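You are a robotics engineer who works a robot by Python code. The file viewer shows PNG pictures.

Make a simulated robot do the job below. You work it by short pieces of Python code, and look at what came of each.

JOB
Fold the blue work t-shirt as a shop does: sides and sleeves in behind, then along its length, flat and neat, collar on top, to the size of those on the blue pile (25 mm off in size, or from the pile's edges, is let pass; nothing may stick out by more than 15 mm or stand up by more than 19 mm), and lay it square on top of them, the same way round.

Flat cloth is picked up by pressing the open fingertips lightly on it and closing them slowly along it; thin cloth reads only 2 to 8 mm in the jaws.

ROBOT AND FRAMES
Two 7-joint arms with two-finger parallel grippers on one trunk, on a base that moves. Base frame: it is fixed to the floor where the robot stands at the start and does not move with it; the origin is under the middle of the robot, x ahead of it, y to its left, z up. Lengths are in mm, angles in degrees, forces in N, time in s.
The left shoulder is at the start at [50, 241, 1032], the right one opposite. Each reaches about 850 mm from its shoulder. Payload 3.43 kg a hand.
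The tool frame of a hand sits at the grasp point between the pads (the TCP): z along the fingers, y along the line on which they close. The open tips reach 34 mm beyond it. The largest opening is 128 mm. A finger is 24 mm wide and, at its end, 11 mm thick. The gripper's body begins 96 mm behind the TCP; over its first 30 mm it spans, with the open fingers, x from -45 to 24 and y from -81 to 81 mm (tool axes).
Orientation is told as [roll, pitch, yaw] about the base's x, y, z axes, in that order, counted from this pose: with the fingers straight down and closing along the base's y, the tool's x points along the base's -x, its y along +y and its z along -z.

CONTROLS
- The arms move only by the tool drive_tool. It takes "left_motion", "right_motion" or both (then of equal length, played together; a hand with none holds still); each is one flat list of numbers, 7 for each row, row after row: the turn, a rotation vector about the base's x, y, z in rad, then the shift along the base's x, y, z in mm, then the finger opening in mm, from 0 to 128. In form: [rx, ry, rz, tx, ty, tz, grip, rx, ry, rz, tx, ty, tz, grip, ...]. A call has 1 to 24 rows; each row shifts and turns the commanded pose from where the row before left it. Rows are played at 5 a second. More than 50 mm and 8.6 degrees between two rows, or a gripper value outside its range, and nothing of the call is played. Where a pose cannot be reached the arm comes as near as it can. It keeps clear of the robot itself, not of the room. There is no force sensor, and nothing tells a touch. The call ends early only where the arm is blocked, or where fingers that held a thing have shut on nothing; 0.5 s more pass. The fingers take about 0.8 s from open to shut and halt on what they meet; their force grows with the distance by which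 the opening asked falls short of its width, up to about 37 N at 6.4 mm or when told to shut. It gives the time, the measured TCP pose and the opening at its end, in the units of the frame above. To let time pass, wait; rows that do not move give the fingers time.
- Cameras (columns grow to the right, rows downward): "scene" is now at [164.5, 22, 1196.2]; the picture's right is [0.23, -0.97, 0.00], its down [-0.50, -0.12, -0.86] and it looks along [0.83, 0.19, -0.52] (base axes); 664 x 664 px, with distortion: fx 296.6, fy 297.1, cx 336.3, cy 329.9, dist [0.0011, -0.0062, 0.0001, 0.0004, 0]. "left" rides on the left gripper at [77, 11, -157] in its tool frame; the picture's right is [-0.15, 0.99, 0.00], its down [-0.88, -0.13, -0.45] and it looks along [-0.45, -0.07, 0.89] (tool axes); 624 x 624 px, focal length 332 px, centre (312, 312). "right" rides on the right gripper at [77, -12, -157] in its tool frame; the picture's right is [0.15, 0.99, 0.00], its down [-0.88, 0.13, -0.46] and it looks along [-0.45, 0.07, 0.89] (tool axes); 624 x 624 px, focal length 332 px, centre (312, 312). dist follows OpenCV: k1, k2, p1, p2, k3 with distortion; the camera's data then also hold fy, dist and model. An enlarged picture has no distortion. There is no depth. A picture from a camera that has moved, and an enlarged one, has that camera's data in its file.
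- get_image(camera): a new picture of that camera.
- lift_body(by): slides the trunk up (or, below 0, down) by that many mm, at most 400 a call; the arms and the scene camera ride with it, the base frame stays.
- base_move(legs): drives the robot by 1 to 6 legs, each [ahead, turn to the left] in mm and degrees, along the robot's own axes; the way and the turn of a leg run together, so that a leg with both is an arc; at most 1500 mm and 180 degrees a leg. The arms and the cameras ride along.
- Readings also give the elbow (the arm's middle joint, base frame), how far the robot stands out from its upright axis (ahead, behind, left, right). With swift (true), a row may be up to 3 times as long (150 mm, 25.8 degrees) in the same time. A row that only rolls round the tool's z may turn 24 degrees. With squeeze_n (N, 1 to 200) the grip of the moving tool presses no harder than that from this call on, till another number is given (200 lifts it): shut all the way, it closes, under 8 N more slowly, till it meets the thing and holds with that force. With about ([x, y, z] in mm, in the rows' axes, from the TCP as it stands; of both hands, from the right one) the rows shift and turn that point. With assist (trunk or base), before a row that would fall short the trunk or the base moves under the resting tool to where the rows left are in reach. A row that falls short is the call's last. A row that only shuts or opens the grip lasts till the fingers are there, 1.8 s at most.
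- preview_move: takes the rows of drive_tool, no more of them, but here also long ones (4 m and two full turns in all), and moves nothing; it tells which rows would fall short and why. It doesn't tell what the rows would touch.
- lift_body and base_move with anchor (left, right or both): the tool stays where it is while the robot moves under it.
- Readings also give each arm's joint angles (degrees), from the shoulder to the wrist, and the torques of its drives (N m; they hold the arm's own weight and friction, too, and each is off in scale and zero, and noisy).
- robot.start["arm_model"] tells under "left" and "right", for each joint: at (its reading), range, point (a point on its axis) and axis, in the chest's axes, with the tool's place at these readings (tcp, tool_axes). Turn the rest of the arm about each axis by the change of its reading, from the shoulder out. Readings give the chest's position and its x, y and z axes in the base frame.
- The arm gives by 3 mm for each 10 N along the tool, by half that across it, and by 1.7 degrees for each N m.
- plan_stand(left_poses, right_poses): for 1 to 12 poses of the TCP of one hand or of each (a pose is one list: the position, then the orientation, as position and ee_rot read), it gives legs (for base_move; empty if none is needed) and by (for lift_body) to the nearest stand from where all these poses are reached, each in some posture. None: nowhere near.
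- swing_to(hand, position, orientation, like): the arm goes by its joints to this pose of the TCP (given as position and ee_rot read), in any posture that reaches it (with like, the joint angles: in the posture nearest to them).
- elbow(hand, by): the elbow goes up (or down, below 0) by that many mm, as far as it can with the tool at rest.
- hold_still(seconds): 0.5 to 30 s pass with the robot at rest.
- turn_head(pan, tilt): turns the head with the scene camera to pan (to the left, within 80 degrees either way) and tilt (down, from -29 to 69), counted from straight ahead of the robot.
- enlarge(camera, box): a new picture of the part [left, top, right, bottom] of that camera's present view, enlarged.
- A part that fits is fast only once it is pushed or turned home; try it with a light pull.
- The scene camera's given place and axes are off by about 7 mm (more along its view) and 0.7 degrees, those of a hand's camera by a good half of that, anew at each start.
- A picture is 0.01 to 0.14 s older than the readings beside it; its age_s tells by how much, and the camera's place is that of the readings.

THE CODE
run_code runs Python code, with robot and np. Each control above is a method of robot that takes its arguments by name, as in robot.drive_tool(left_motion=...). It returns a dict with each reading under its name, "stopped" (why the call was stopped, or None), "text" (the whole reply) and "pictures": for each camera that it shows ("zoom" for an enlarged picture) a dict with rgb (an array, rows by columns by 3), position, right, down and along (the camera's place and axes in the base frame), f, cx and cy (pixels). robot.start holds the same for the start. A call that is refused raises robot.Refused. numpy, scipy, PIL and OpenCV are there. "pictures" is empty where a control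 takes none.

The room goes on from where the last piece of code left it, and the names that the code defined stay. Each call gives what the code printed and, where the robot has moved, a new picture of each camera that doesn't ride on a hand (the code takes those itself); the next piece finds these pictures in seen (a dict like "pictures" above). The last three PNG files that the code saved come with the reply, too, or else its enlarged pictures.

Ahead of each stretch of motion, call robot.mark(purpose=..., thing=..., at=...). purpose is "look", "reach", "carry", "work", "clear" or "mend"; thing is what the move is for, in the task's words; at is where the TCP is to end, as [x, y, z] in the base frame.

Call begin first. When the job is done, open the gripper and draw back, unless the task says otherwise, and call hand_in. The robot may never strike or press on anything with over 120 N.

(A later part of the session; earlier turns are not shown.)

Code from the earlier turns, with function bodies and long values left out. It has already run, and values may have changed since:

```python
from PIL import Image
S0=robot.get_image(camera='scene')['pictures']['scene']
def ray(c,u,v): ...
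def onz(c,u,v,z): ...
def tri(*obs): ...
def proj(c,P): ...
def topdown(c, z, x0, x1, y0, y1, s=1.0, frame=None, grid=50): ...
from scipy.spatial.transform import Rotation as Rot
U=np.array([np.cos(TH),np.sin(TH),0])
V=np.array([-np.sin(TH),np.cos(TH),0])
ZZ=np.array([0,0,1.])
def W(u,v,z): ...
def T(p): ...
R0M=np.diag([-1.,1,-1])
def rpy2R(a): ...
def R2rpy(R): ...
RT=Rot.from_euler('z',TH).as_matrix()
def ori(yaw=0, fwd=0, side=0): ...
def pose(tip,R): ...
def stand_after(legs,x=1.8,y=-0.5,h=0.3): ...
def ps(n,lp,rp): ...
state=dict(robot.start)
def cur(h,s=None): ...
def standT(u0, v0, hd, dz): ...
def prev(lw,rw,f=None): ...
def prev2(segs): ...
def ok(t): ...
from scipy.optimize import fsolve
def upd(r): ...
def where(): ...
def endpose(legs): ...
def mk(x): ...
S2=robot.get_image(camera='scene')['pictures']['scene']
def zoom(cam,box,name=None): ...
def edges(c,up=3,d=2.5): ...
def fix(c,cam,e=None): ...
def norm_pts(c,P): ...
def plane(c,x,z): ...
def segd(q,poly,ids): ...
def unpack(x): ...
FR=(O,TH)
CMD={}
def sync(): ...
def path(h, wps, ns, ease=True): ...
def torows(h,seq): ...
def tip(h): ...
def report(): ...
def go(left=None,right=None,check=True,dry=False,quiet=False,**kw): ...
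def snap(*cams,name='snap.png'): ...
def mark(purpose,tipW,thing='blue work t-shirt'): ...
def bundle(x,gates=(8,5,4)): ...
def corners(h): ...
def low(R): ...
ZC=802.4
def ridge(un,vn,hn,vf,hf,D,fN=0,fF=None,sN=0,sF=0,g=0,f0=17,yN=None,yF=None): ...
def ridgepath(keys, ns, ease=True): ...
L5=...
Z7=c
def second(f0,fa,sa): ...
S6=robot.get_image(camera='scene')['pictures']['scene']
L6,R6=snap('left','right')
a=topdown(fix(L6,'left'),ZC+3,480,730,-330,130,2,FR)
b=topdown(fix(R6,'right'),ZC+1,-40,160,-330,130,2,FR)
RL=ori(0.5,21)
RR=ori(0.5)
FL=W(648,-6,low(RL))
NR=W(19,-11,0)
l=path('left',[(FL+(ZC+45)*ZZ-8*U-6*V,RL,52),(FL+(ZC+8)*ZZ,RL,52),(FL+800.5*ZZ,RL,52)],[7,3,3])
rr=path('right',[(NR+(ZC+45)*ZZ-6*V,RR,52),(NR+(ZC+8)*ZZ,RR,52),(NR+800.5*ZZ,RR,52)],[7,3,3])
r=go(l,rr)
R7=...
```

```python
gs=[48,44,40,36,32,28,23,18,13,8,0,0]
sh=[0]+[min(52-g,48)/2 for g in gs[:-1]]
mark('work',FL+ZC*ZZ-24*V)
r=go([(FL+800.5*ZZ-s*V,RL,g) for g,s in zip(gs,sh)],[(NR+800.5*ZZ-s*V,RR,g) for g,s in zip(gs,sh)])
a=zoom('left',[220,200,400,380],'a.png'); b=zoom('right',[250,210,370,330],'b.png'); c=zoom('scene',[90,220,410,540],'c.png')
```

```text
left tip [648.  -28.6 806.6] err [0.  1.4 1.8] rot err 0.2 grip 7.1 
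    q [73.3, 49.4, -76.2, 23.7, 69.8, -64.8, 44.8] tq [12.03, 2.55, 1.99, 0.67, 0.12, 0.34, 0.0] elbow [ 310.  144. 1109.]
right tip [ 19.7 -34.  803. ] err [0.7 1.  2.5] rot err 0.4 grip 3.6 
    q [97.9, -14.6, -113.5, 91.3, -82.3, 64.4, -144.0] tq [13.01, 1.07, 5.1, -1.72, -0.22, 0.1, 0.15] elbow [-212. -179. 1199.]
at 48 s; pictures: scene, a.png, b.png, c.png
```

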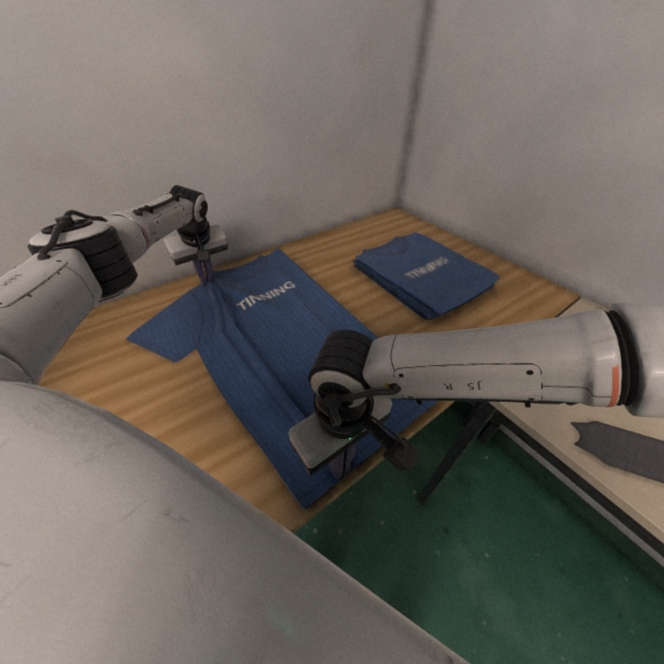

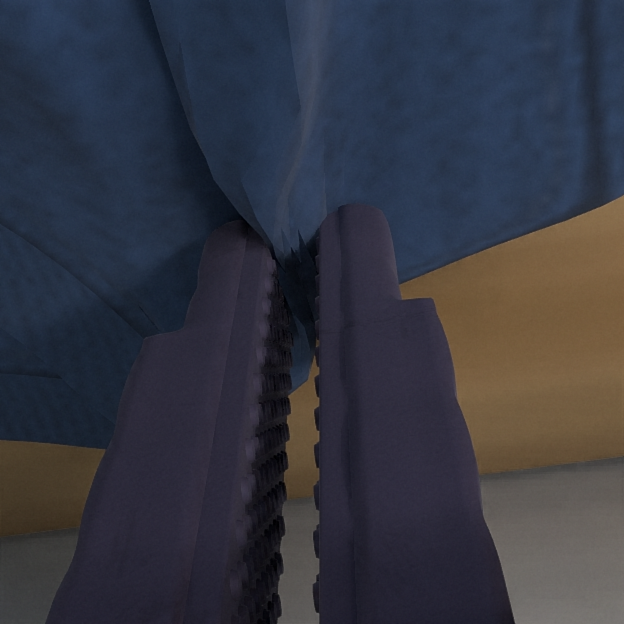

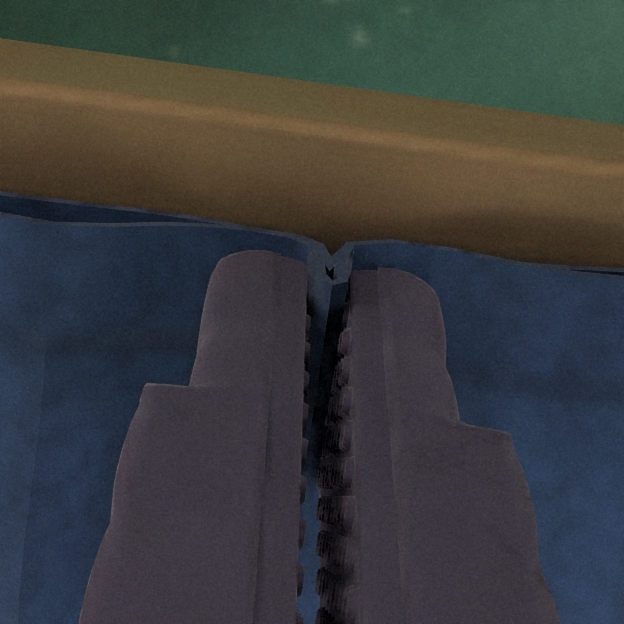

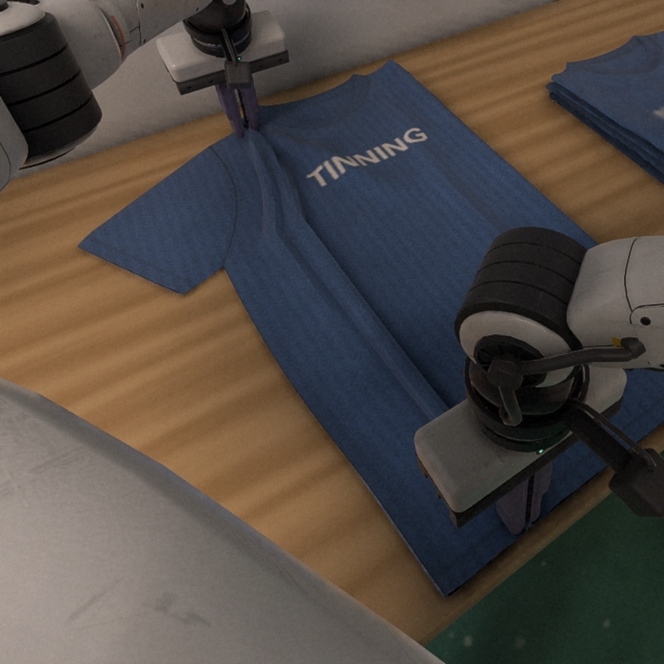

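```python
D0=np.linalg.norm(CMD['left'][0]-CMD['right'][0]); print(D0)
P1=dict(un=19,vn=-35,hn=-2,vf=-30,hf=2.4,D=D0,fN=0,fF=21,sN=0,sF=0)
Pa=dict(P1,un=17,vn=-52,hn=35,vf=-56,hf=50,D=D0+3,fF=22,sF=-5)
P2=dict(P1,un=11,vn=-112,hn=100,vf=-140,hf=135,D=D0+4,fF=28,sF=-20)
P3=dict(P1,un=2,vn=-225,hn=190,vf=-296,hf=256,D=D0+4,fF=38,sF=-45)
l,rr=ridgepath([P1,Pa,P2,P3],[4,5,9])
mark('work',l[-1][0])
r=go(l,rr)
if r: snap('left','right'); c=zoom('scene',[160,130,520,490],'c.png')
```

```text
629.0345715175241
left tip [ 627.1 -296.  1058.5] err [-0.5  0.   0.1] rot err 0.3 grip 4.6 
    q [87.9, 44.4, -70.8, 37.4, 63.9, -44.2, 71.1] tq [16.39, 1.35, 4.02, 1.72, -0.21, 1.11, 0.01] elbow [ 303.  113. 1165.]
right tip [   2.4 -225.5  993. ] err [ 0.4 -0.5  0.6] rot err 0.2 grip 3.6 
    q [110.4, 3.0, -101.0, 73.6, -67.8, 87.0, -171.9] tq [16.93, 1.25, 6.37, -3.39, 0.02, 0.11, 0.11] elbow [-297. -215. 1272.]
at 53 s; pictures: scene, snap.png, c.png
```

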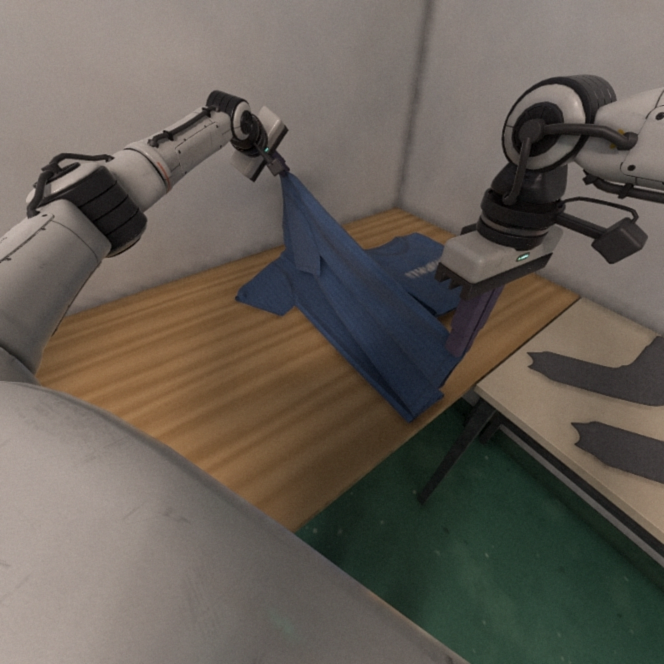

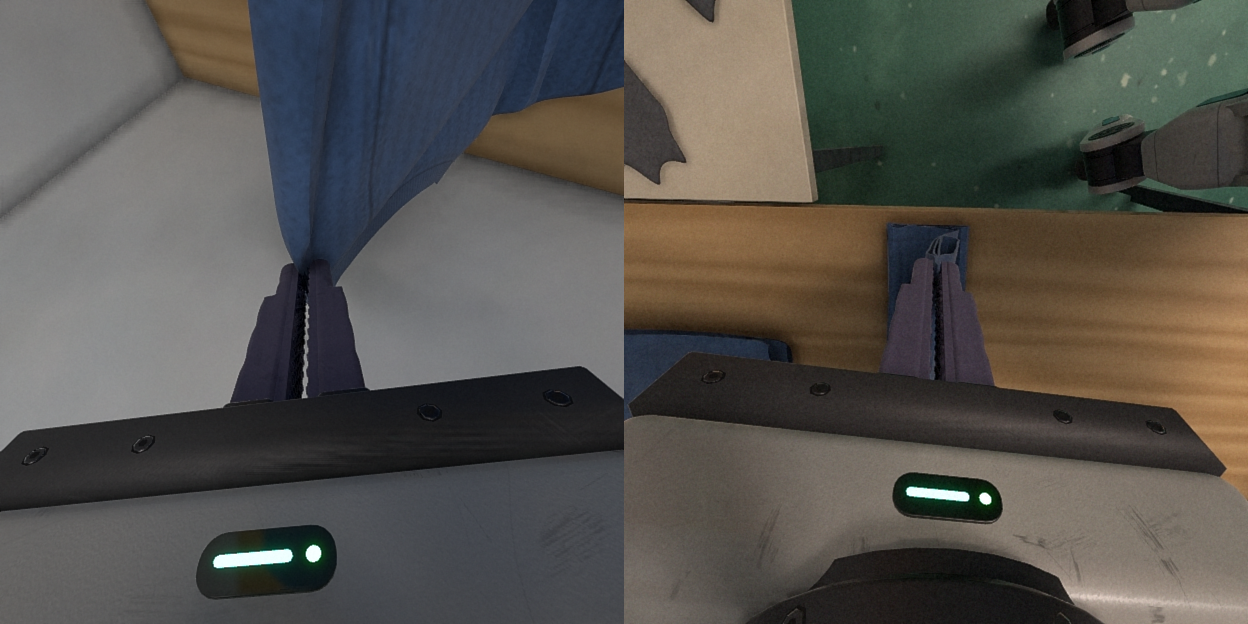

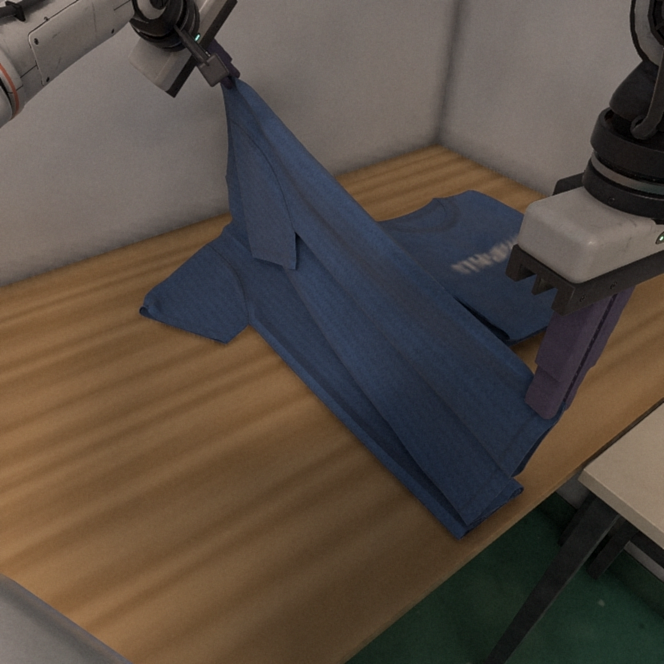

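```python
Za=zoom('scene',[225,215,345,335],'a.png'); Zb=zoom('scene',[360,330,470,440],'b.png'); Zc=zoom('right',[240,200,370,330],'c.png')
za=fix(Za,'scene')
```

```text
at 54 s; pictures: a.png, b.png, c.png
```

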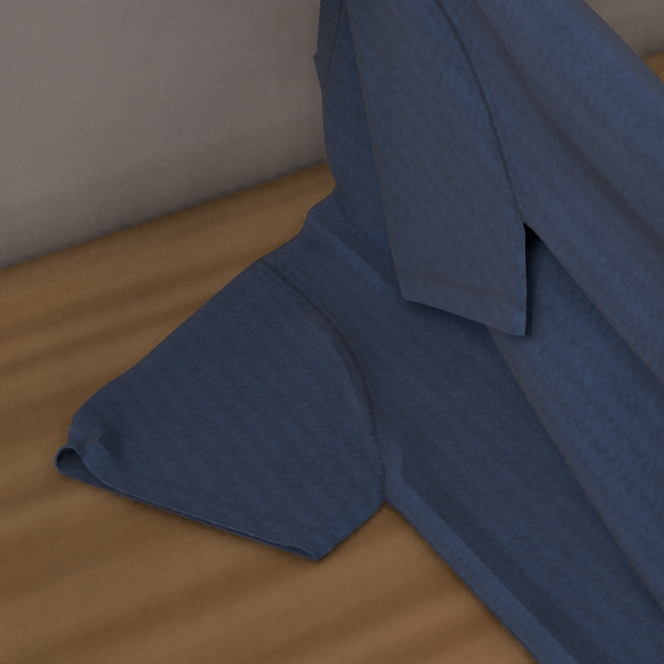

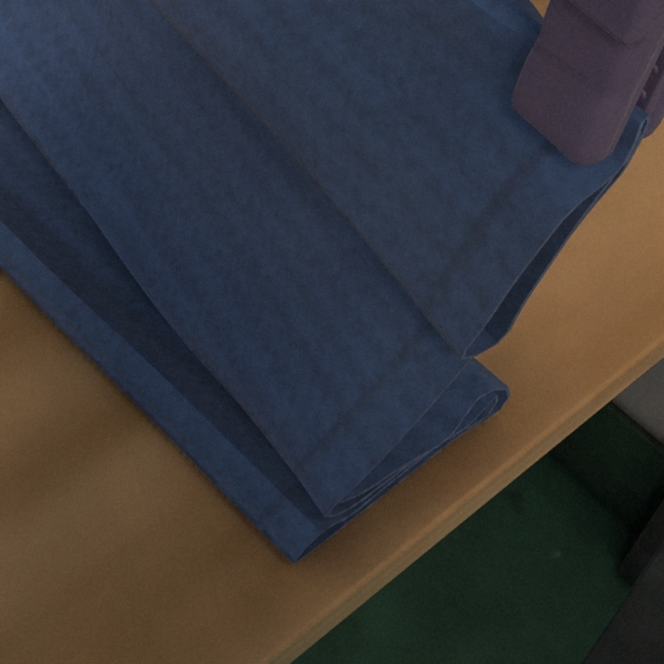

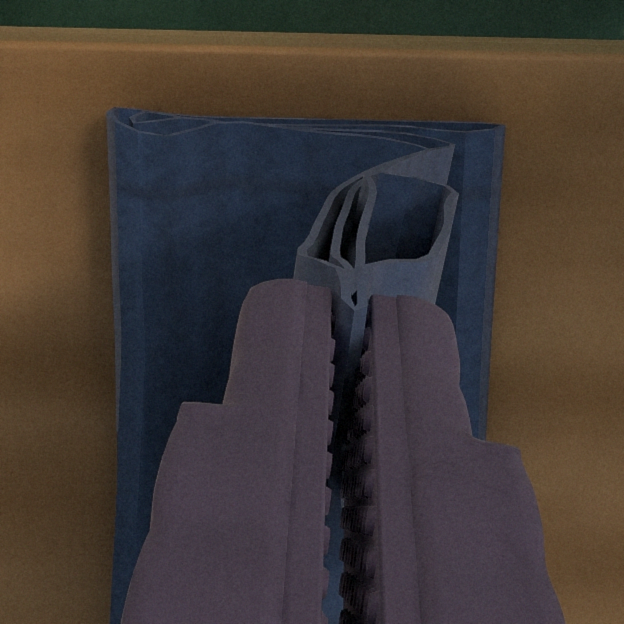

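```python
P4=dict(P3,un=10,vn=-133,hn=100,vf=-166,hf=135,fF=28,sF=-32)
P5=dict(P3,un=19,vn=-36,hn=10,vf=-30,hf=14,fF=22,sF=-28,D=D0+3)
l,rr=ridgepath([P3,P4,P5],[10,10])
mark('work',l[-1][0])
r=go(l,rr)
if r: L8,R8=snap('left','right'); Zd=zoom('scene',[160,220,480,540],'c.png'); Image.fromarray(topdown(fix(Zd,'scene'),ZC+6,-50,750,-400,100,1.2,FR)).save('a.png')
```

```text
left tip [651.5 -29.7 817. ] err [0.5 0.3 0.6] rot err 0.2 grip 4.6 
    q [57.1, 72.8, -69.7, 52.7, 92.9, -40.4, 48.6] tq [9.76, 8.27, 4.95, -0.52, -0.16, 0.49, 0.07] elbow [ 327.  275. 1114.]
right tip [ 18.6 -36.4 812.3] err [-0.4 -0.4 -0.1] rot err 0.1 grip 3.6 
    q [98.4, -14.0, -112.4, 91.5, -81.6, 65.7, -144.7] tq [12.78, 1.5, 6.76, -1.85, 0.16, -0.11, 0.09] elbow [-215. -181. 1203.]
at 58 s; pictures: scene, snap.png, c.png, a.png
```

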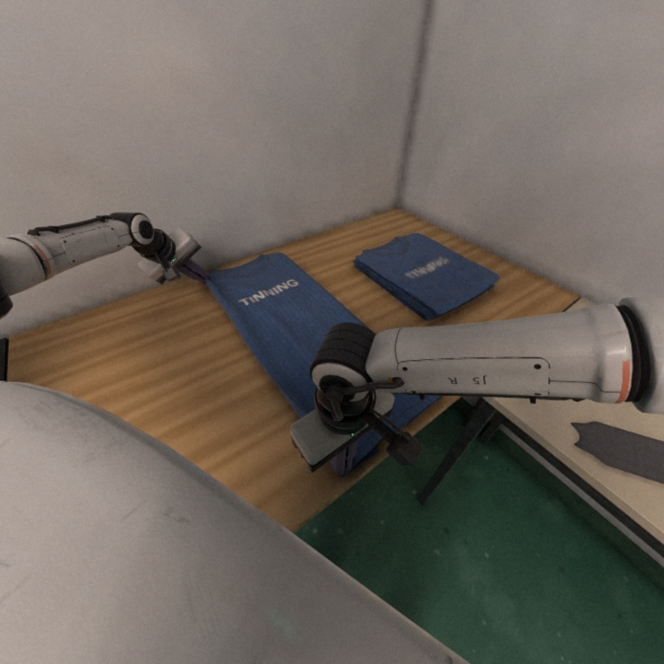

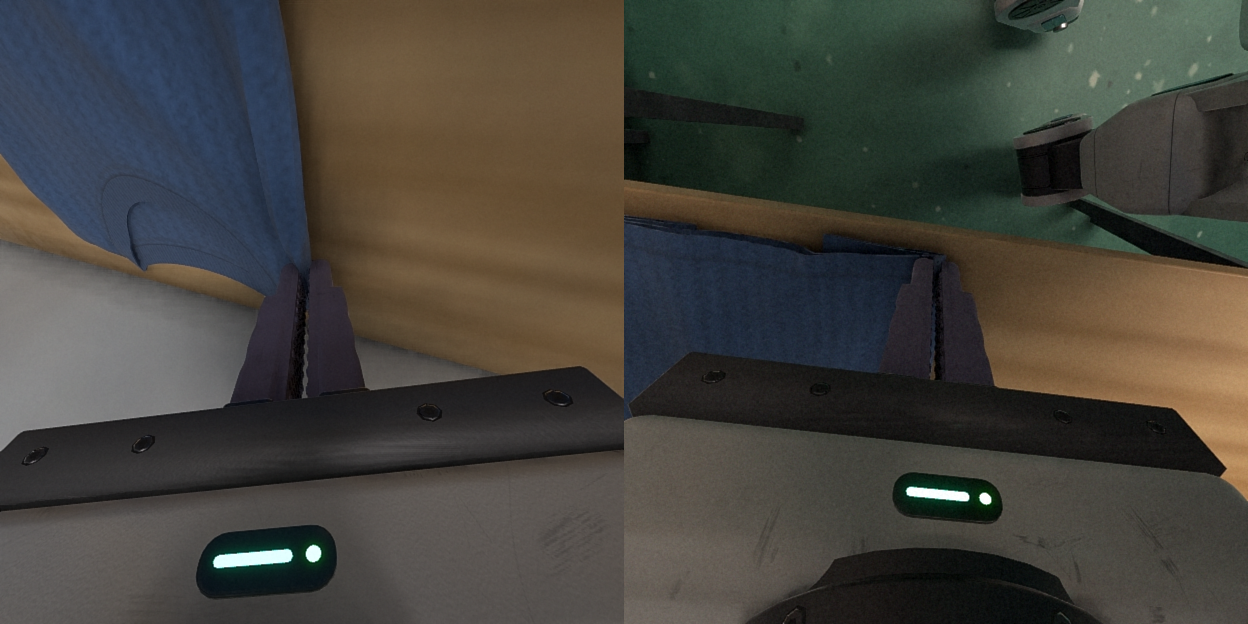

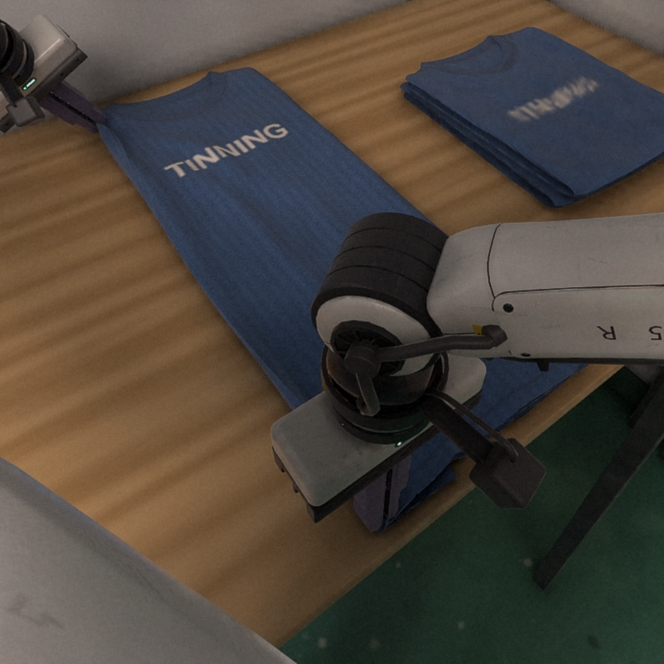

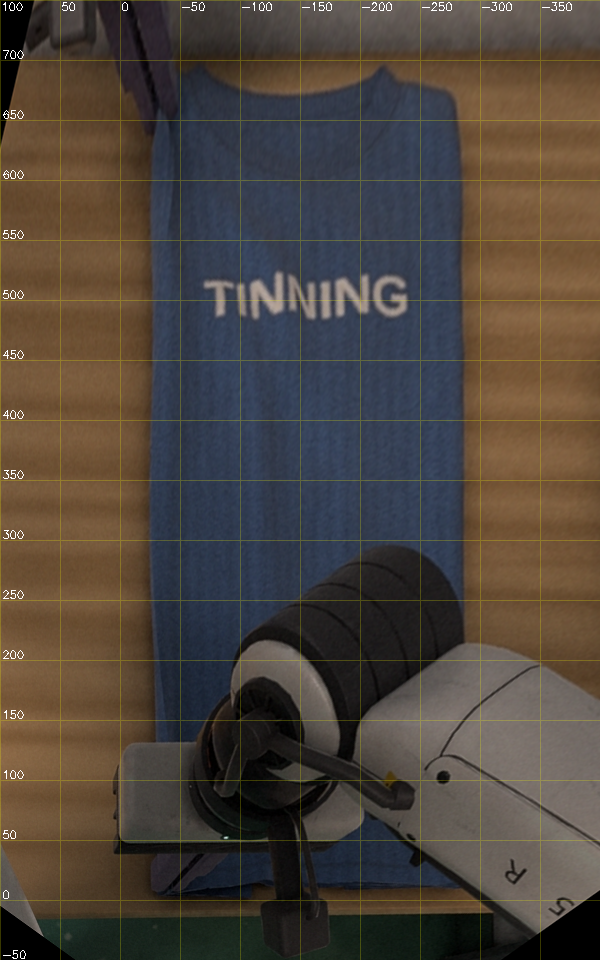

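```python
P6=dict(P5,vn=-28,vf=-21,hn=9,hf=13,sF=-32,D=D0+2)
l,rr=ridgepath([P5,P6],[2],ease=False)
tl,Rl,_=l[-1]; tr,Rr,_=rr[-1]
l+=[(tl,Rl,13)]+[(tl+V*dv+ZZ*dz+U*du,ori(0.5,f,s),g) for dv,dz,du,f,s,g in ((6,0,0,22,-32,22),(16,2,0,22,-32,30),(28,6,0,22,-32,34),(40,14,-2,22,-30,36),(48,36,-10,22,-26,36),(45,70,-30,22,-20,40),(30,105,-60,22,-14,46),(10,130,-90,22,-8,52))]
rr+=[(tr,Rr,13)]+[(tr+V*dv+ZZ*dz,ori(0.5),g) for dv,dz,g in ((5,0,22),(13,0,28),(23,1,30),(31,5,30),(32,25,30),(24,60,36),(0,100,44),(-25,130,52))]
mark('clear',l[-1][0])
r=go(l,rr)
if r: L9,R9=snap('left','right'); Ze=zoom('scene',[160,220,480,540],'c.png'); Image.fromarray(topdown(fix(Ze,'scene'),ZC+6,-50,750,-400,100,1.2,FR)).save('a.png')
```

```text
Traceback (most recent call last):
  File "code36", line 8, in <module>
    r=go(l,rr)
  File "code16", line 32, in go
    m={h+'_motion':torows(h,s) for h,s in seqs.items()}
                   ~~~~~~^^^^^
  File "code16", line 21, in torows
    assert np.linalg.norm(q-p)<=50 and np.degrees(np.linalg.norm(rv))<=8.6,(h,len(rows)//7,np.linalg.norm(q-p),np.degrees(np.linalg.norm(rv)))
           ^^^^^^^^^^^^^^^^^^^^^^^^^^^^^^^^^^^^^^^^^^^^^^^^^^^^^^^^^^^^^^^
AssertionError: ('left', 9, np.float64(50.23032462114191), np.float64(6.0))
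at 58 s; pictures: none, as the robot has not moved
```

```python
l,rr=ridgepath([P5,P6],[2],ease=False)
l+=[(tl,Rl,13)]+[(tl+V*dv+ZZ*dz+U*du,ori(0.5,f,s),g) for dv,dz,du,f,s,g in ((6,0,0,22,-32,22),(16,2,0,22,-32,30),(28,6,0,22,-32,34),(40,14,-2,22,-30,36),(48,36,-10,22,-26,36),(45,68,-28,22,-20,40),(36,98,-52,22,-14,46),(24,122,-78,22,-8,52))]
rr+=[(tr,Rr,13)]+[(tr+V*dv+ZZ*dz,ori(0.5),g) for dv,dz,g in ((5,0,22),(13,0,28),(23,1,30),(31,5,30),(32,25,30),(24,60,36),(2,96,44),(-25,124,52))]
mark('clear',l[-1][0])
r=go(l,rr)
if r: L9,R9=snap('left','right'); Ze=zoom('scene',[160,220,480,540],'c.png'); Image.fromarray(topdown(fix(Ze,'scene'),ZC+6,-50,750,-400,100,1.2,FR)).save('a.png')
```

```text
left tip [571.6   2.1 936.3] err [-0.3 -0.9 -1.1] rot err 0.2 grip 51.8 
    q [67.3, 79.2, -59.4, 79.8, 67.5, -81.1, 67.7] tq [8.43, 4.94, 6.42, 0.55, -0.4, 0.32, -0.01] elbow [ 328.  300. 1148.]
right tip [ 18.7 -53.1 935.2] err [-0.3 -0.1 -0.2] rot err 0.2 grip 51.7 
    q [106.3, -7.9, -97.1, 92.3, -73.9, 80.5, -148.9] tq [14.16, 1.49, 7.43, -2.41, 0.06, -0.05, 0.12] elbow [-243. -193. 1250.]
at 62 s; pictures: scene, snap.png, c.png, a.png
```

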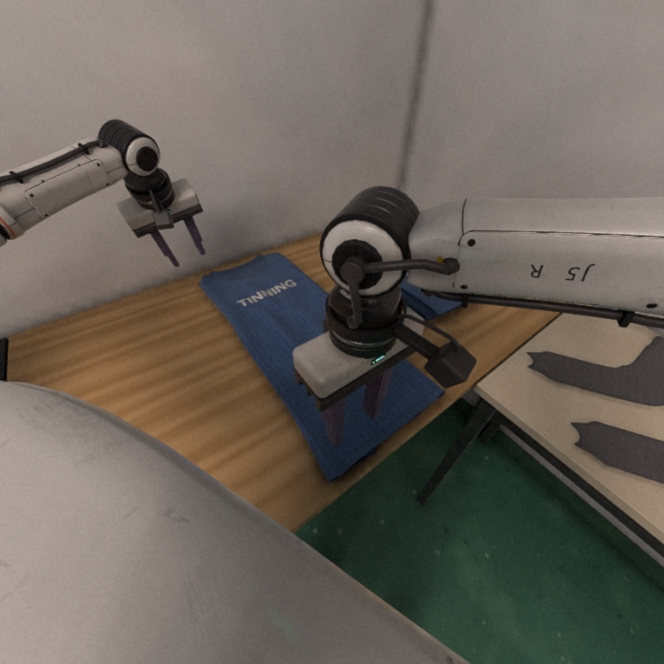

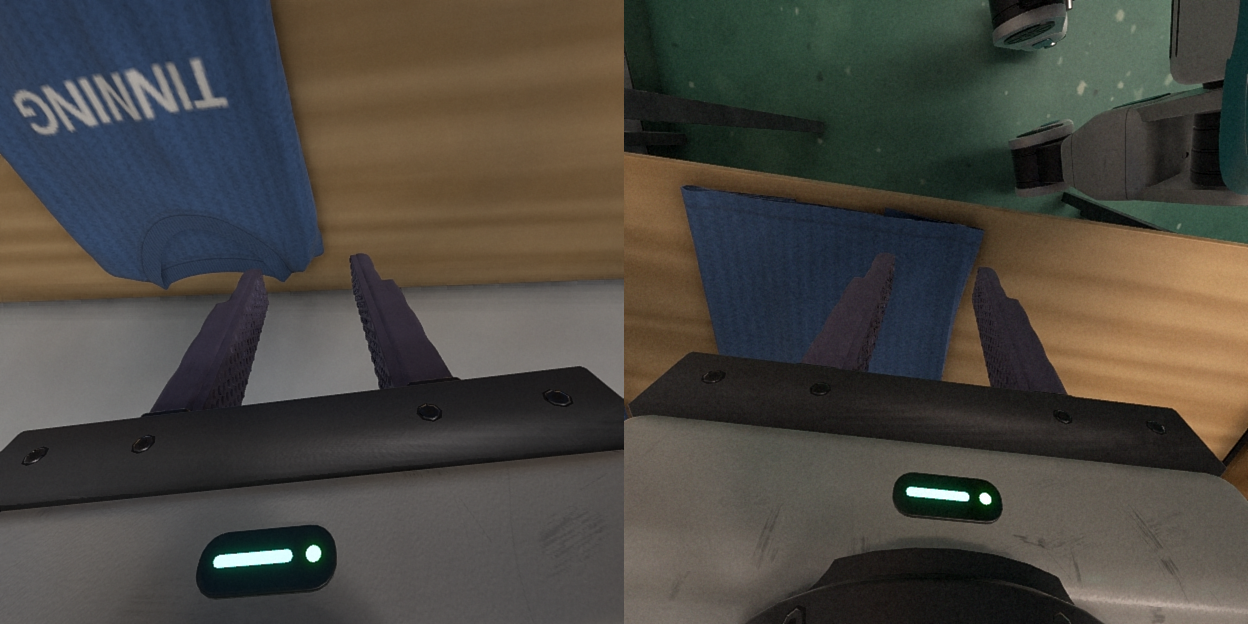

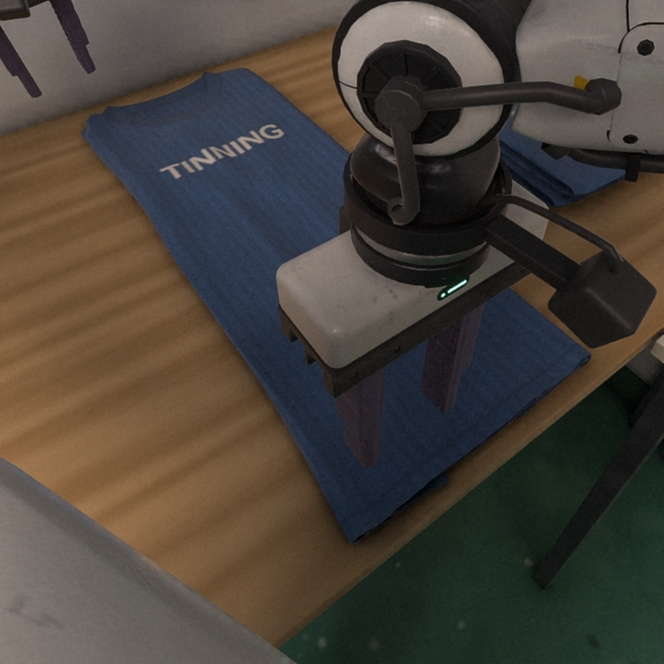

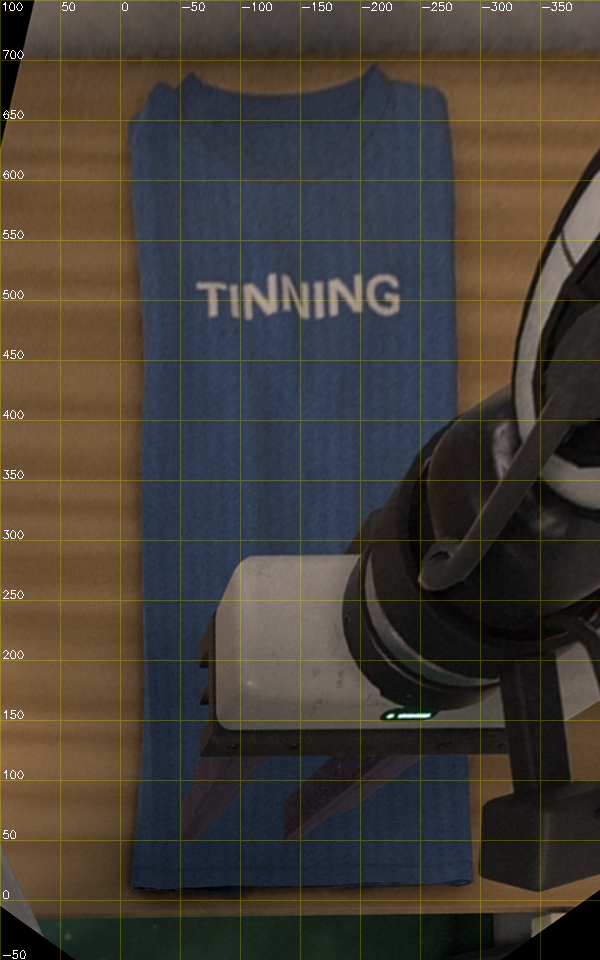

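```python
def ori2(s=0,f=0,yaw=0):
    return RT@Rot.from_euler('z',yaw,degrees=True).as_matrix()@Rot.from_euler('y',-f,degrees=True).as_matrix()@Rot.from_euler('x',s,degrees=True).as_matrix()@Rot.from_euler('z',-90,degrees=True).as_matrix()@R0M
print('side leg foot',T(tri((fix(S0,'scene'),483,641),(fix(S2,'scene'),371,620),(fix(S6,'scene'),422,502))[0]), 'top',T(tri((fix(S2,'scene'),396,503),(fix(S6,'scene'),484,405))[0]))
print('side corner',T(onz(fix(R6,'right'),106,164,803)),T(onz(fix(R6,'right'),86,0,803)))
x_,y_,h_=state['robot x, y, heading']; Rb=Rot.from_euler('z',h_,degrees=True).as_matrix()
rob=lambda p:(Rb.T@(p-np.array([x_,y_,0]))).round()
print('left knee front',rob(tri((fix(R6,'right'),438,165),(fix(R9,'right'),388,165),(fix(R7,'right'),380,165))[0]))
print('left knee outer',rob(tri((fix(R6,'right'),462,196),(fix(R9,'right'),410,196),(fix(R7,'right'),404,203))[0]))
lp=[pose(W(338,-82,ZC),ori2(-15,0)),pose(W(520,-495,1185),ori2(-25,70)),pose(W(190,-495,852),ori2(-20,45))]
rp=[pose(W(338,-215,ZC),ori2(0,0)),pose(W(520,-630,1185),ori2(-5,70)),pose(W(190,-630,852),ori2(0,45))]
def ps(n,lp,rp):
    r=robot.plan_stand(left_poses=lp,right_poses=rp)
    print(n,r.get('legs'),r.get('by'),endpose(r['legs']) if r.get('legs') is not None else None)
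ps('all',lp,rp); ps('pinch',lp[:1],rp[:1]); ps('place',lp[1:],rp[1:]); ps('end',lp[2:],rp[2:])
for uu in (380,420,450): ps(f'sym{uu}',[pose(W(uu,100,ZC),ori())],[pose(W(uu,-300,ZC),ori())])
def third(sL,sR,fa,fe):
    l=[(W(338,-82,ZC+100),ori2(-15,0)),(W(338,-82,ZC),ori2(-15,0)),(W(460,-82,ZC+160),ori2(-15,30)),(W(580,-82,ZC+350),ori2(-15,fa)),(W(525,-495,1185),ori2(sL,fa)),(W(355,-495,1010),ori2(sL,(fa+fe)/2)),(W(190,-495,852),ori2(sL+5,fe)),(W(140,-495,870),ori2(sL+5,fe))]
    rr=[(W(338,-215,ZC+100),ori2(0,0)),(W(338,-215,ZC),ori2(0,0)),(W(460,-215,ZC+160),ori2(0,30)),(W(580,-215,ZC+350),ori2(0,fa)),(W(525,-630,1185),ori2(sR,fa)),(W(355,-630,1010),ori2(sR,(fa+fe)/2)),(W(190,-630,852),ori2(sR,fe)),(W(140,-630,870),ori2(sR,fe))]
    return l,rr
for st in ((-181,-130,-18),(-181,-150,-18),(-190,-130,-25),(-165,-150,-10)):
    for sL,sR,fa,fe in ((-25,-5,70,45),(-32,-10,70,45)):
        l,rr=third(sL,sR,fa,fe); print(st,sL,prev(l,rr,standT(*st,129.5)))
```

```text
side leg foot [ -45.17 -422.73  -27.5 ] top [ -40.75 -394.97  729.7 ]
side corner [ -12.7  -355.29  803.  ] [-129.24 -351.72  803.  ]
left knee front [167. 124. 413.]
left knee outer [150. 180. 478.]
all None None None
pinch [[150.0, 0.0], [0.0, 60.0]] -100.0 [-160.54   54.28   -6.1 ]
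place None None None
end [[0.0, -45.0], [318.2, 0.0], [0.0, 75.0]] -200.0 [-335.86 -105.45  -36.1 ]
sym380 [[150.0, 0.0], [0.0, 60.0]] -100.0 [-160.54   54.28   -6.1 ]
sym420 [[0.0, -14.0], [309.2, 0.0], [0.0, 74.0]] -100.0 [-168.15 -113.18   -6.1 ]
sym450 None None None
(-181, -130, -18) -25 left hand would fall short: row 5, 7, 8 (row 5: the arm would meet the robot's body; short by 4.0 mm and 0.0 degrees; no clear posture reaches the last pose from here; with assist the robot looks for a place from which the rows are in reach)
(-181, -130, -18) -32 left hand would fall short: row 7, 8 (row 7: the arm would meet the robot's body; short by 43.0 mm and 3.0 degrees; no clear posture reaches the last pose from here; with assist the robot looks for a place from which the rows are in reach)
(-181, -150, -18) -25 left hand would fall short: row 7, 8 (row 7: the arm would meet the robot's body; short by 75.0 mm and 5.0 degrees; no clear posture reaches the last pose from here; with assist the robot looks for a place from which the rows are in reach)
(-181, -150, -18) -32 left hand would fall short: row 8 (row 8: the arm would meet the robot's body; short by 52.0 mm and 0.0 degrees; no clear posture reaches the last pose from here; it does with the tool turned by [-9.0, 6.0, -11.0] degrees about the base axes; with assist the robot looks for a place from which the rows are in reach)
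(-190, -130, -25) -25 left hand would fall short: row 7, 8 (row 7: the arm would meet the robot's body; short by 17.0 mm and 1.0 degrees; no clear posture reaches the last pose from here; it does with the tool turned by [-10.0, 5.0, -11.0] degrees about the base axes; with assist the robot looks for a place from which the rows are in reach)
right hand would fall short: row 1, 2, 3, 4 (row 1: the arm would meet the robot's body; short by 37.0 mm and 24.0 degrees; another posture of the arm reaches the last pose; with assist the robot looks for a place from which the rows are in reach)
(-190, -130, -25) -32 right hand would fall short: row 1, 2, 3, 4 (row 1: the arm would meet the robot's body; short by 37.0 mm and 24.0 degrees; another posture of the arm reaches the last pose; with assist the robot looks for a place from which the rows are in reach)
(-165, -150, -10) -25 left hand would fall short: row 5, 6, 7, 8 (row 5: the arm would meet the robot's body; short by 35.0 mm and 1.0 degrees; no clear posture reaches the last pose from here; with assist the robot looks for a place from which the rows are in reach)
(-165, -150, -10) -32 left hand would fall short: row 5, 7, 8 (row 5: the arm would meet the robot's body; short by 9.0 mm and 0.0 degrees; no clear posture reaches the last pose from here; it does with the tool turned by [-8.0, 7.0, -11.0] degrees about the base axes; with assist the robot looks for a place from which the rows are in reach)
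at 62 s; pictures: scene
```

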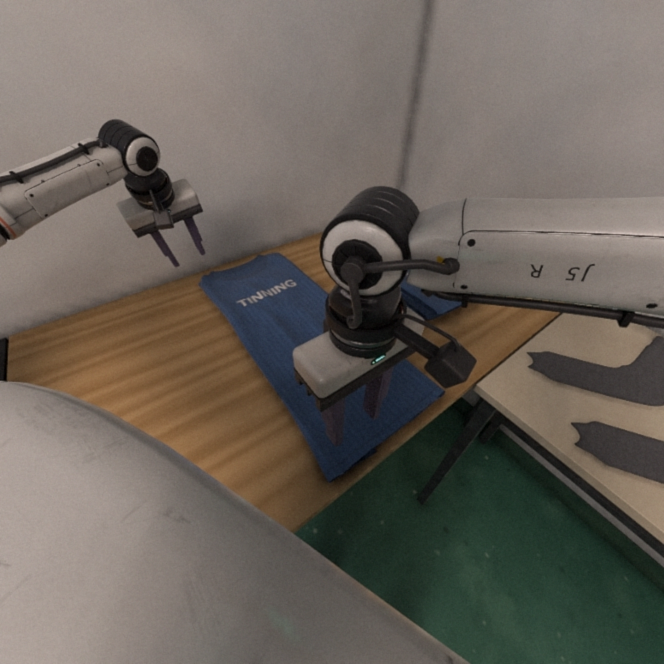

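```python
def short(t):
    return 'OK' if ok(t) else ' | '.join(x.replace(' hand would fall short','')[:75] for x in t.split('\n'))
def chain(stA,stB,sL,sR,fa,fe,sp=(-15,0),dz=129.5):
    A=standT(*stA,dz); B=standT(*stB,dz)
    l0=[(W(420,0,ZC+170),ori(-10,10))]; r0=[(W(200,-220,ZC+170),ori(-10,0))]
    l1=[(W(338,-82,ZC+100),ori2(sp[0],0)),(W(338,-82,ZC),ori2(sp[0],0)),(W(440,-82,ZC+160),ori2(sp[0],30)),(W(540,-82,ZC+350),ori2(sp[0],fa))]
    r1=[(W(338,-215,ZC+100),ori2(sp[1],0)),(W(338,-215,ZC),ori2(sp[1],0)),(W(440,-215,ZC+160),ori2(sp[1],30)),(W(540,-215,ZC+350),ori2(sp[1],fa))]
    l2=[(W(525,-495,1185),ori2(sL,fa)),(W(355,-495,1010),ori2(sL,(fa+fe)/2)),(W(190,-495,852),ori2(sL,fe)),(W(145,-495,865),ori2(sL,fe))]
    r2=[(W(525,-630,1185),ori2(sR,fa)),(W(355,-630,1010),ori2(sR,(fa+fe)/2)),(W(190,-630,852),ori2(sR,fe)),(W(145,-630,865),ori2(sR,fe))]
    return short(prev2([(l0,r0,A),(l1,r1,A),(l2,r2,B)]))
for stA,stB in (((-195,-130,-15),(-195,-130,-30)),((-205,-130,-15),(-205,-130,-35)),((-212,-130,-15),(-212,-130,-42)),((-195,-130,-28),(-195,-130,-28)),((-195,-145,-25),(-195,-145,-25))):
    for sL,sR,fa,fe in ((-20,-5,75,40),(-28,-10,75,40),(-25,-10,80,30)):
        print(stA,stB[2],sL,sR,fa,fe,chain(stA,stB,sL,sR,fa,fe,sp=(-10,8)))
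```

```text
(-195, -130, -15) -30 -20 -5 75 40 OK
(-195, -130, -15) -30 -28 -10 75 40 OK
(-195, -130, -15) -30 -25 -10 80 30 OK
(-205, -130, -15) -35 -20 -5 75 40 right: row 6 (row 6: the arm is stretched; short by 23.0 mm and 1.0 degrees
(-205, -130, -15) -35 -28 -10 75 40 right: row 6 (row 6: the arm is stretched; short by 15.0 mm and 0.0 degrees
(-205, -130, -15) -35 -25 -10 80 30 right: row 6, 7 (row 6: joint 3, 5 at its end (1 is at the shoulder); short
(-212, -130, -15) -42 -20 -5 75 40 right: row 6, 7 (row 6: the arm is stretched; short by 53.0 mm and 6.0 degr
(-212, -130, -15) -42 -28 -10 75 40 right: row 6, 7 (row 6: the arm is stretched; short by 47.0 mm and 4.0 degr
(-212, -130, -15) -42 -25 -10 80 30 right: row 6, 7 (row 6: joint 3 at its end (1 is at the shoulder); short by
(-195, -130, -28) -28 -20 -5 75 40 right: row 2, 3, 4 (row 2: the arm would meet the robot's body; short by 46
(-195, -130, -28) -28 -28 -10 75 40 right: row 2, 3, 4 (row 2: the arm would meet the robot's body; short by 46
(-195, -130, -28) -28 -25 -10 80 30 right: row 2, 3, 4 (row 2: the arm would meet the robot's body; short by 46
(-195, -145, -25) -25 -20 -5 75 40 right: row 2, 3, 4 (row 2: the arm would meet the robot's body; short by 35
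(-195, -145, -25) -25 -28 -10 75 40 right: row 2, 3, 4 (row 2: the arm would meet the robot's body; short by 35
(-195, -145, -25) -25 -25 -10 80 30 right: row 2, 3, 4 (row 2: the arm would meet the robot's body; short by 35
at 62 s; pictures: scene
```

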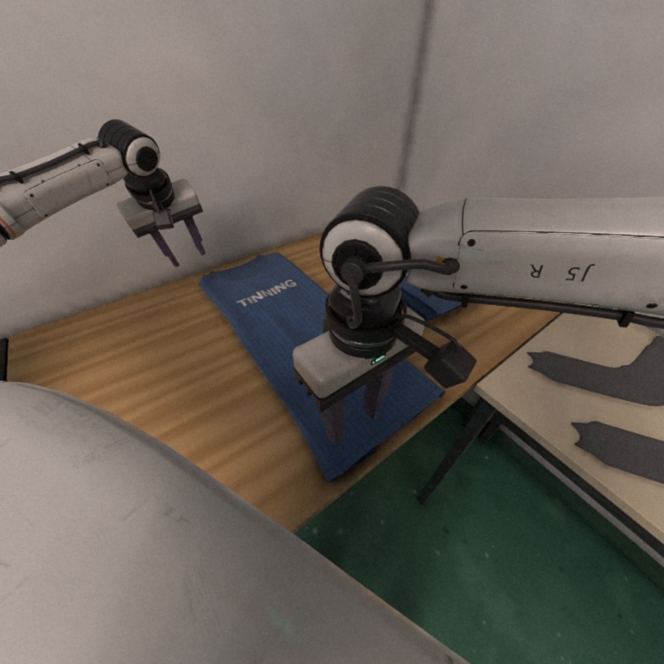

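```python
l9,r9,ze=fix(L9,'left'),fix(R9,'right'),fix(Ze,'scene')
print('collarR',tri((l9,165,289),(ze,208,71)),T(tri((l9,165,289),(ze,208,71))[0]))
print('collarL',T(tri((l9,283,281),(ze,109,104))[0]))
Image.fromarray(np.vstack([topdown(l9,ZC+8,380,730,-330,50,2,FR),topdown(r9,ZC+3,-30,200,-330,50,2,FR)])).save('a.png')
Zf=zoom('left',[60,130,380,330],'b.png'); Zg=zoom('right',[200,170,380,270],'c.png')
```

```text
collarR (array([1202.1,   47.1,  794.9]), [1.9, 1.9]) [ 714.76 -223.58  794.9 ]
collarL [695.5  -60.76 806.1 ]
at 62 s; pictures: a.png, b.png, c.png
```

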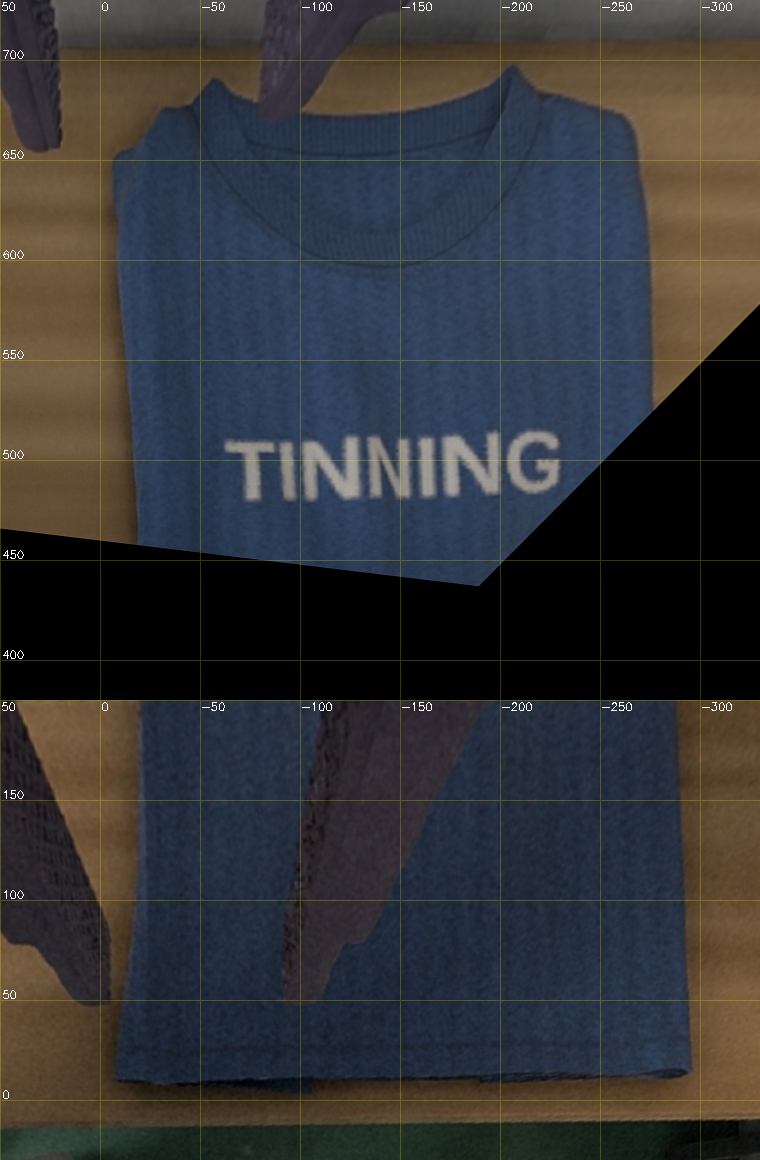

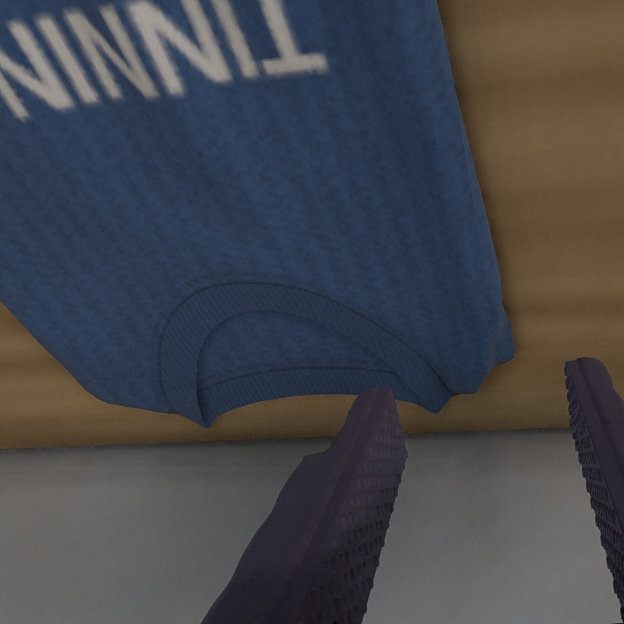

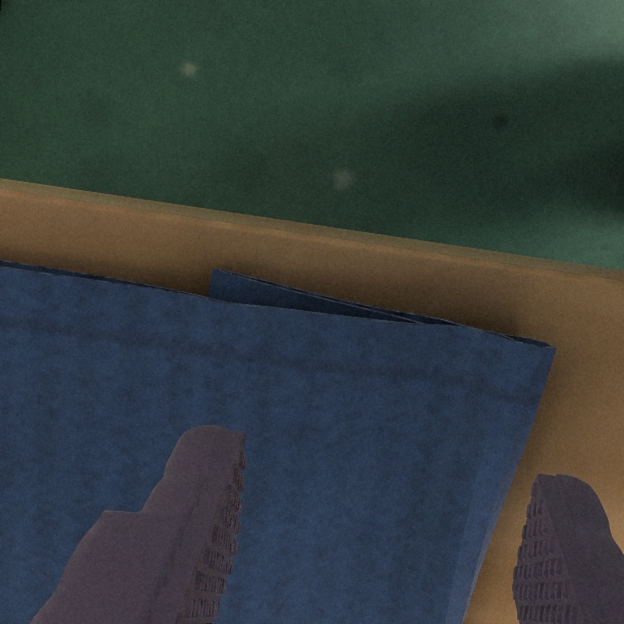

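```python
STB=(-198,-130,-15)
A=standT(*STB,state['chest position'][2]-1031.6)
def rel(tipW,R):
    q,Rn=A(tipW-34*R[:,2],R); return q+34*Rn[:,2],Rn
gl=rel(W(325,-82,ZC+150),ori2(-10,0,1)); gr=rel(W(325,-216,ZC+150),ori2(8,0,1))
print(T(gl[0]),T(gr[0]))
l=path('left',[(gl[0],gl[1],64)],[21]); rr=path('right',[(gr[0],gr[1],64)],[21])
go(l,rr,dry=True)
def mk(x):
    psi,s=x; return [[0,psi-where()[2]],[s,0],[50*np.radians(STB[2]-psi),STB[2]-psi]]
xx=fsolve(lambda x:endpose(mk(x))[:2]-STB[:2],[-92,280]); legs=[[round(float(a),1),round(float(b),1)] for a,b in mk(xx)]
print(legs,endpose(legs))
print('least hand distance',min(np.linalg.norm(a[0]-b[0]) for a,b in zip(l,rr)))
```

```text
[ 144.47 -185.46  952.4 ] [  40.18 -269.61  952.4 ]
PREVIEW: every row is in reach
[[0.0, -26.8], [270.9, 0.0], [68.0, 77.9]] [-198.01 -129.98  -15.  ]
least hand distance 134.0
at 62 s; pictures: scene
```

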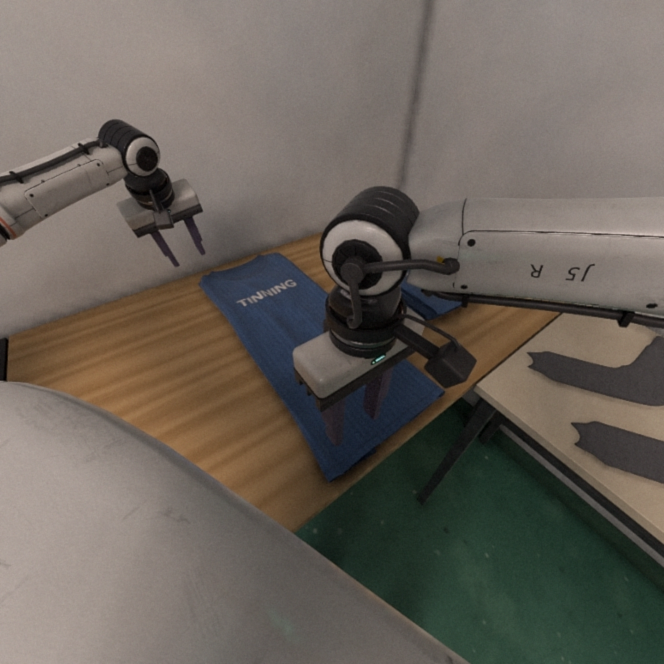

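```python
gl=rel(W(325,-58,ZC+160),ori2(-10,0,1)); gr=rel(W(325,-240,ZC+160),ori2(8,0,1))
l=path('left',[(gl[0],gl[1],64)],[20]); rr=path('right',[(gr[0],gr[1],64)],[20])
mark('reach',W(341,-82,ZC))
r=go(l,rr)
if r:
    r=upd(robot.base_move(legs=legs)); print(where())
    upd(robot.turn_head(pan=0,tilt=45)); sync(); report()
    L10,R10=snap('left','right'); S10=robot.get_image(camera='scene')['pictures']['scene']
```

```text
left tip [ 163.8 -170.5  962.8] err [ 0.7 -0.1  0.4] rot err 0.3 grip 63.8 
    q [80.6, 46.7, -66.0, 98.6, 90.1, -98.4, -23.2] tq [13.31, 1.03, 6.4, 0.18, 0.15, 0.05, -0.09] elbow [ 308.  126. 1138.]
right tip [  21.8 -284.8  962.1] err [ 0.3 -0.1 -0.3] rot err 0.1 grip 63.7 
    q [107.7, 2.5, -109.7, 59.4, -58.6, 78.8, -54.8] tq [19.33, 1.32, 6.22, -3.46, 0.18, -0.16, 0.1] elbow [-293. -220. 1255.]
(np.float64(-195.55765036677295), np.float64(-126.91341687554943), np.float64(-15.2))
left tip [327.7 -59.1 962.5] err [0. 0. 0.] rot err 0.0 grip 63.8 
    q [80.6, 46.5, -66.0, 98.4, 90.0, -98.6, -22.9] tq [13.13, 0.73, 6.12, 0.34, 0.09, 0.06, -0.02] elbow [ 188.  239. 1138.]
right tip [ 326.6 -241.6  961.8] err [0. 0. 0.] rot err 0.0 grip 63.7 
    q [107.7, 2.6, -109.7, 59.6, -58.7, 78.8, -54.8] tq [18.95, 1.06, 6.25, -3.32, 0.19, -0.13, 0.1] elbow [  78. -446. 1255.]
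at 76 s; pictures: scene, snap.png
```

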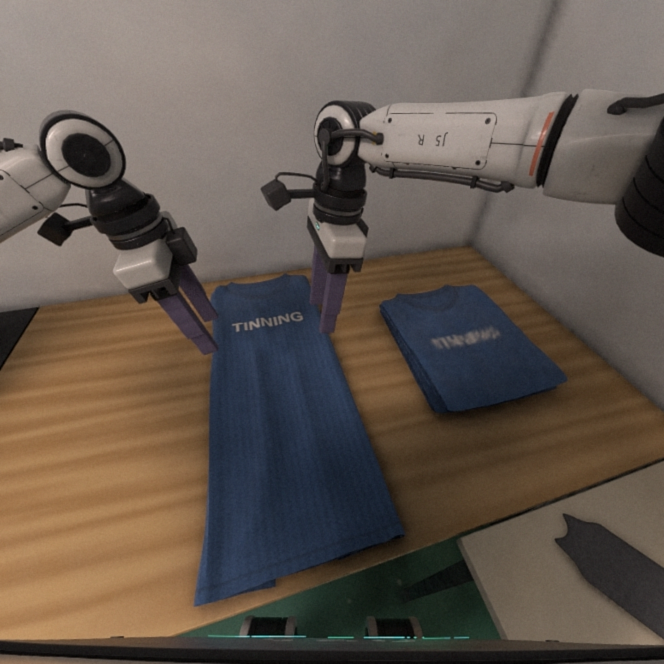

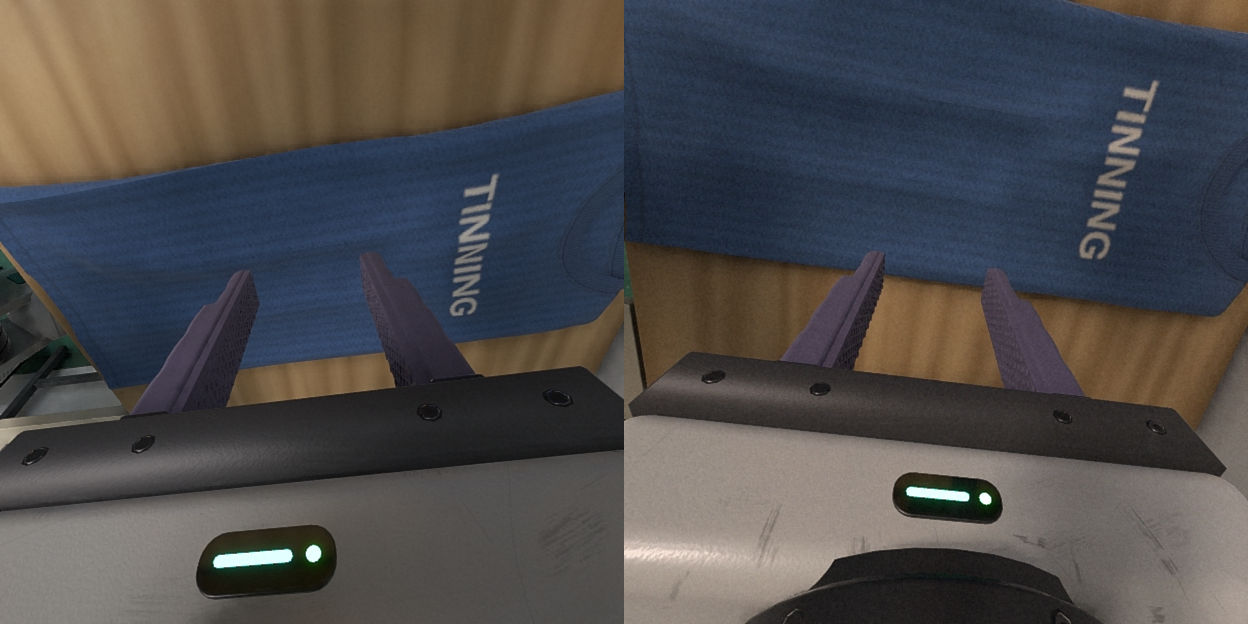

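```python
Zh=zoom('scene',[130,260,480,610],'a.png'); Zi=zoom('scene',[370,250,580,460],'b.png')
Image.fromarray(np.hstack([topdown(fix(Zh,'scene'),ZC+6,-30,730,-330,30,1.25,FR),topdown(fix(L10,'left'),ZC+6,-30,730,-330,30,1.25,FR),topdown(fix(R10,'right'),ZC+6,-30,730,-330,30,1.25,FR)])).save('c.png')
```

```text
at 76 s; pictures: a.png, b.png, c.png
```

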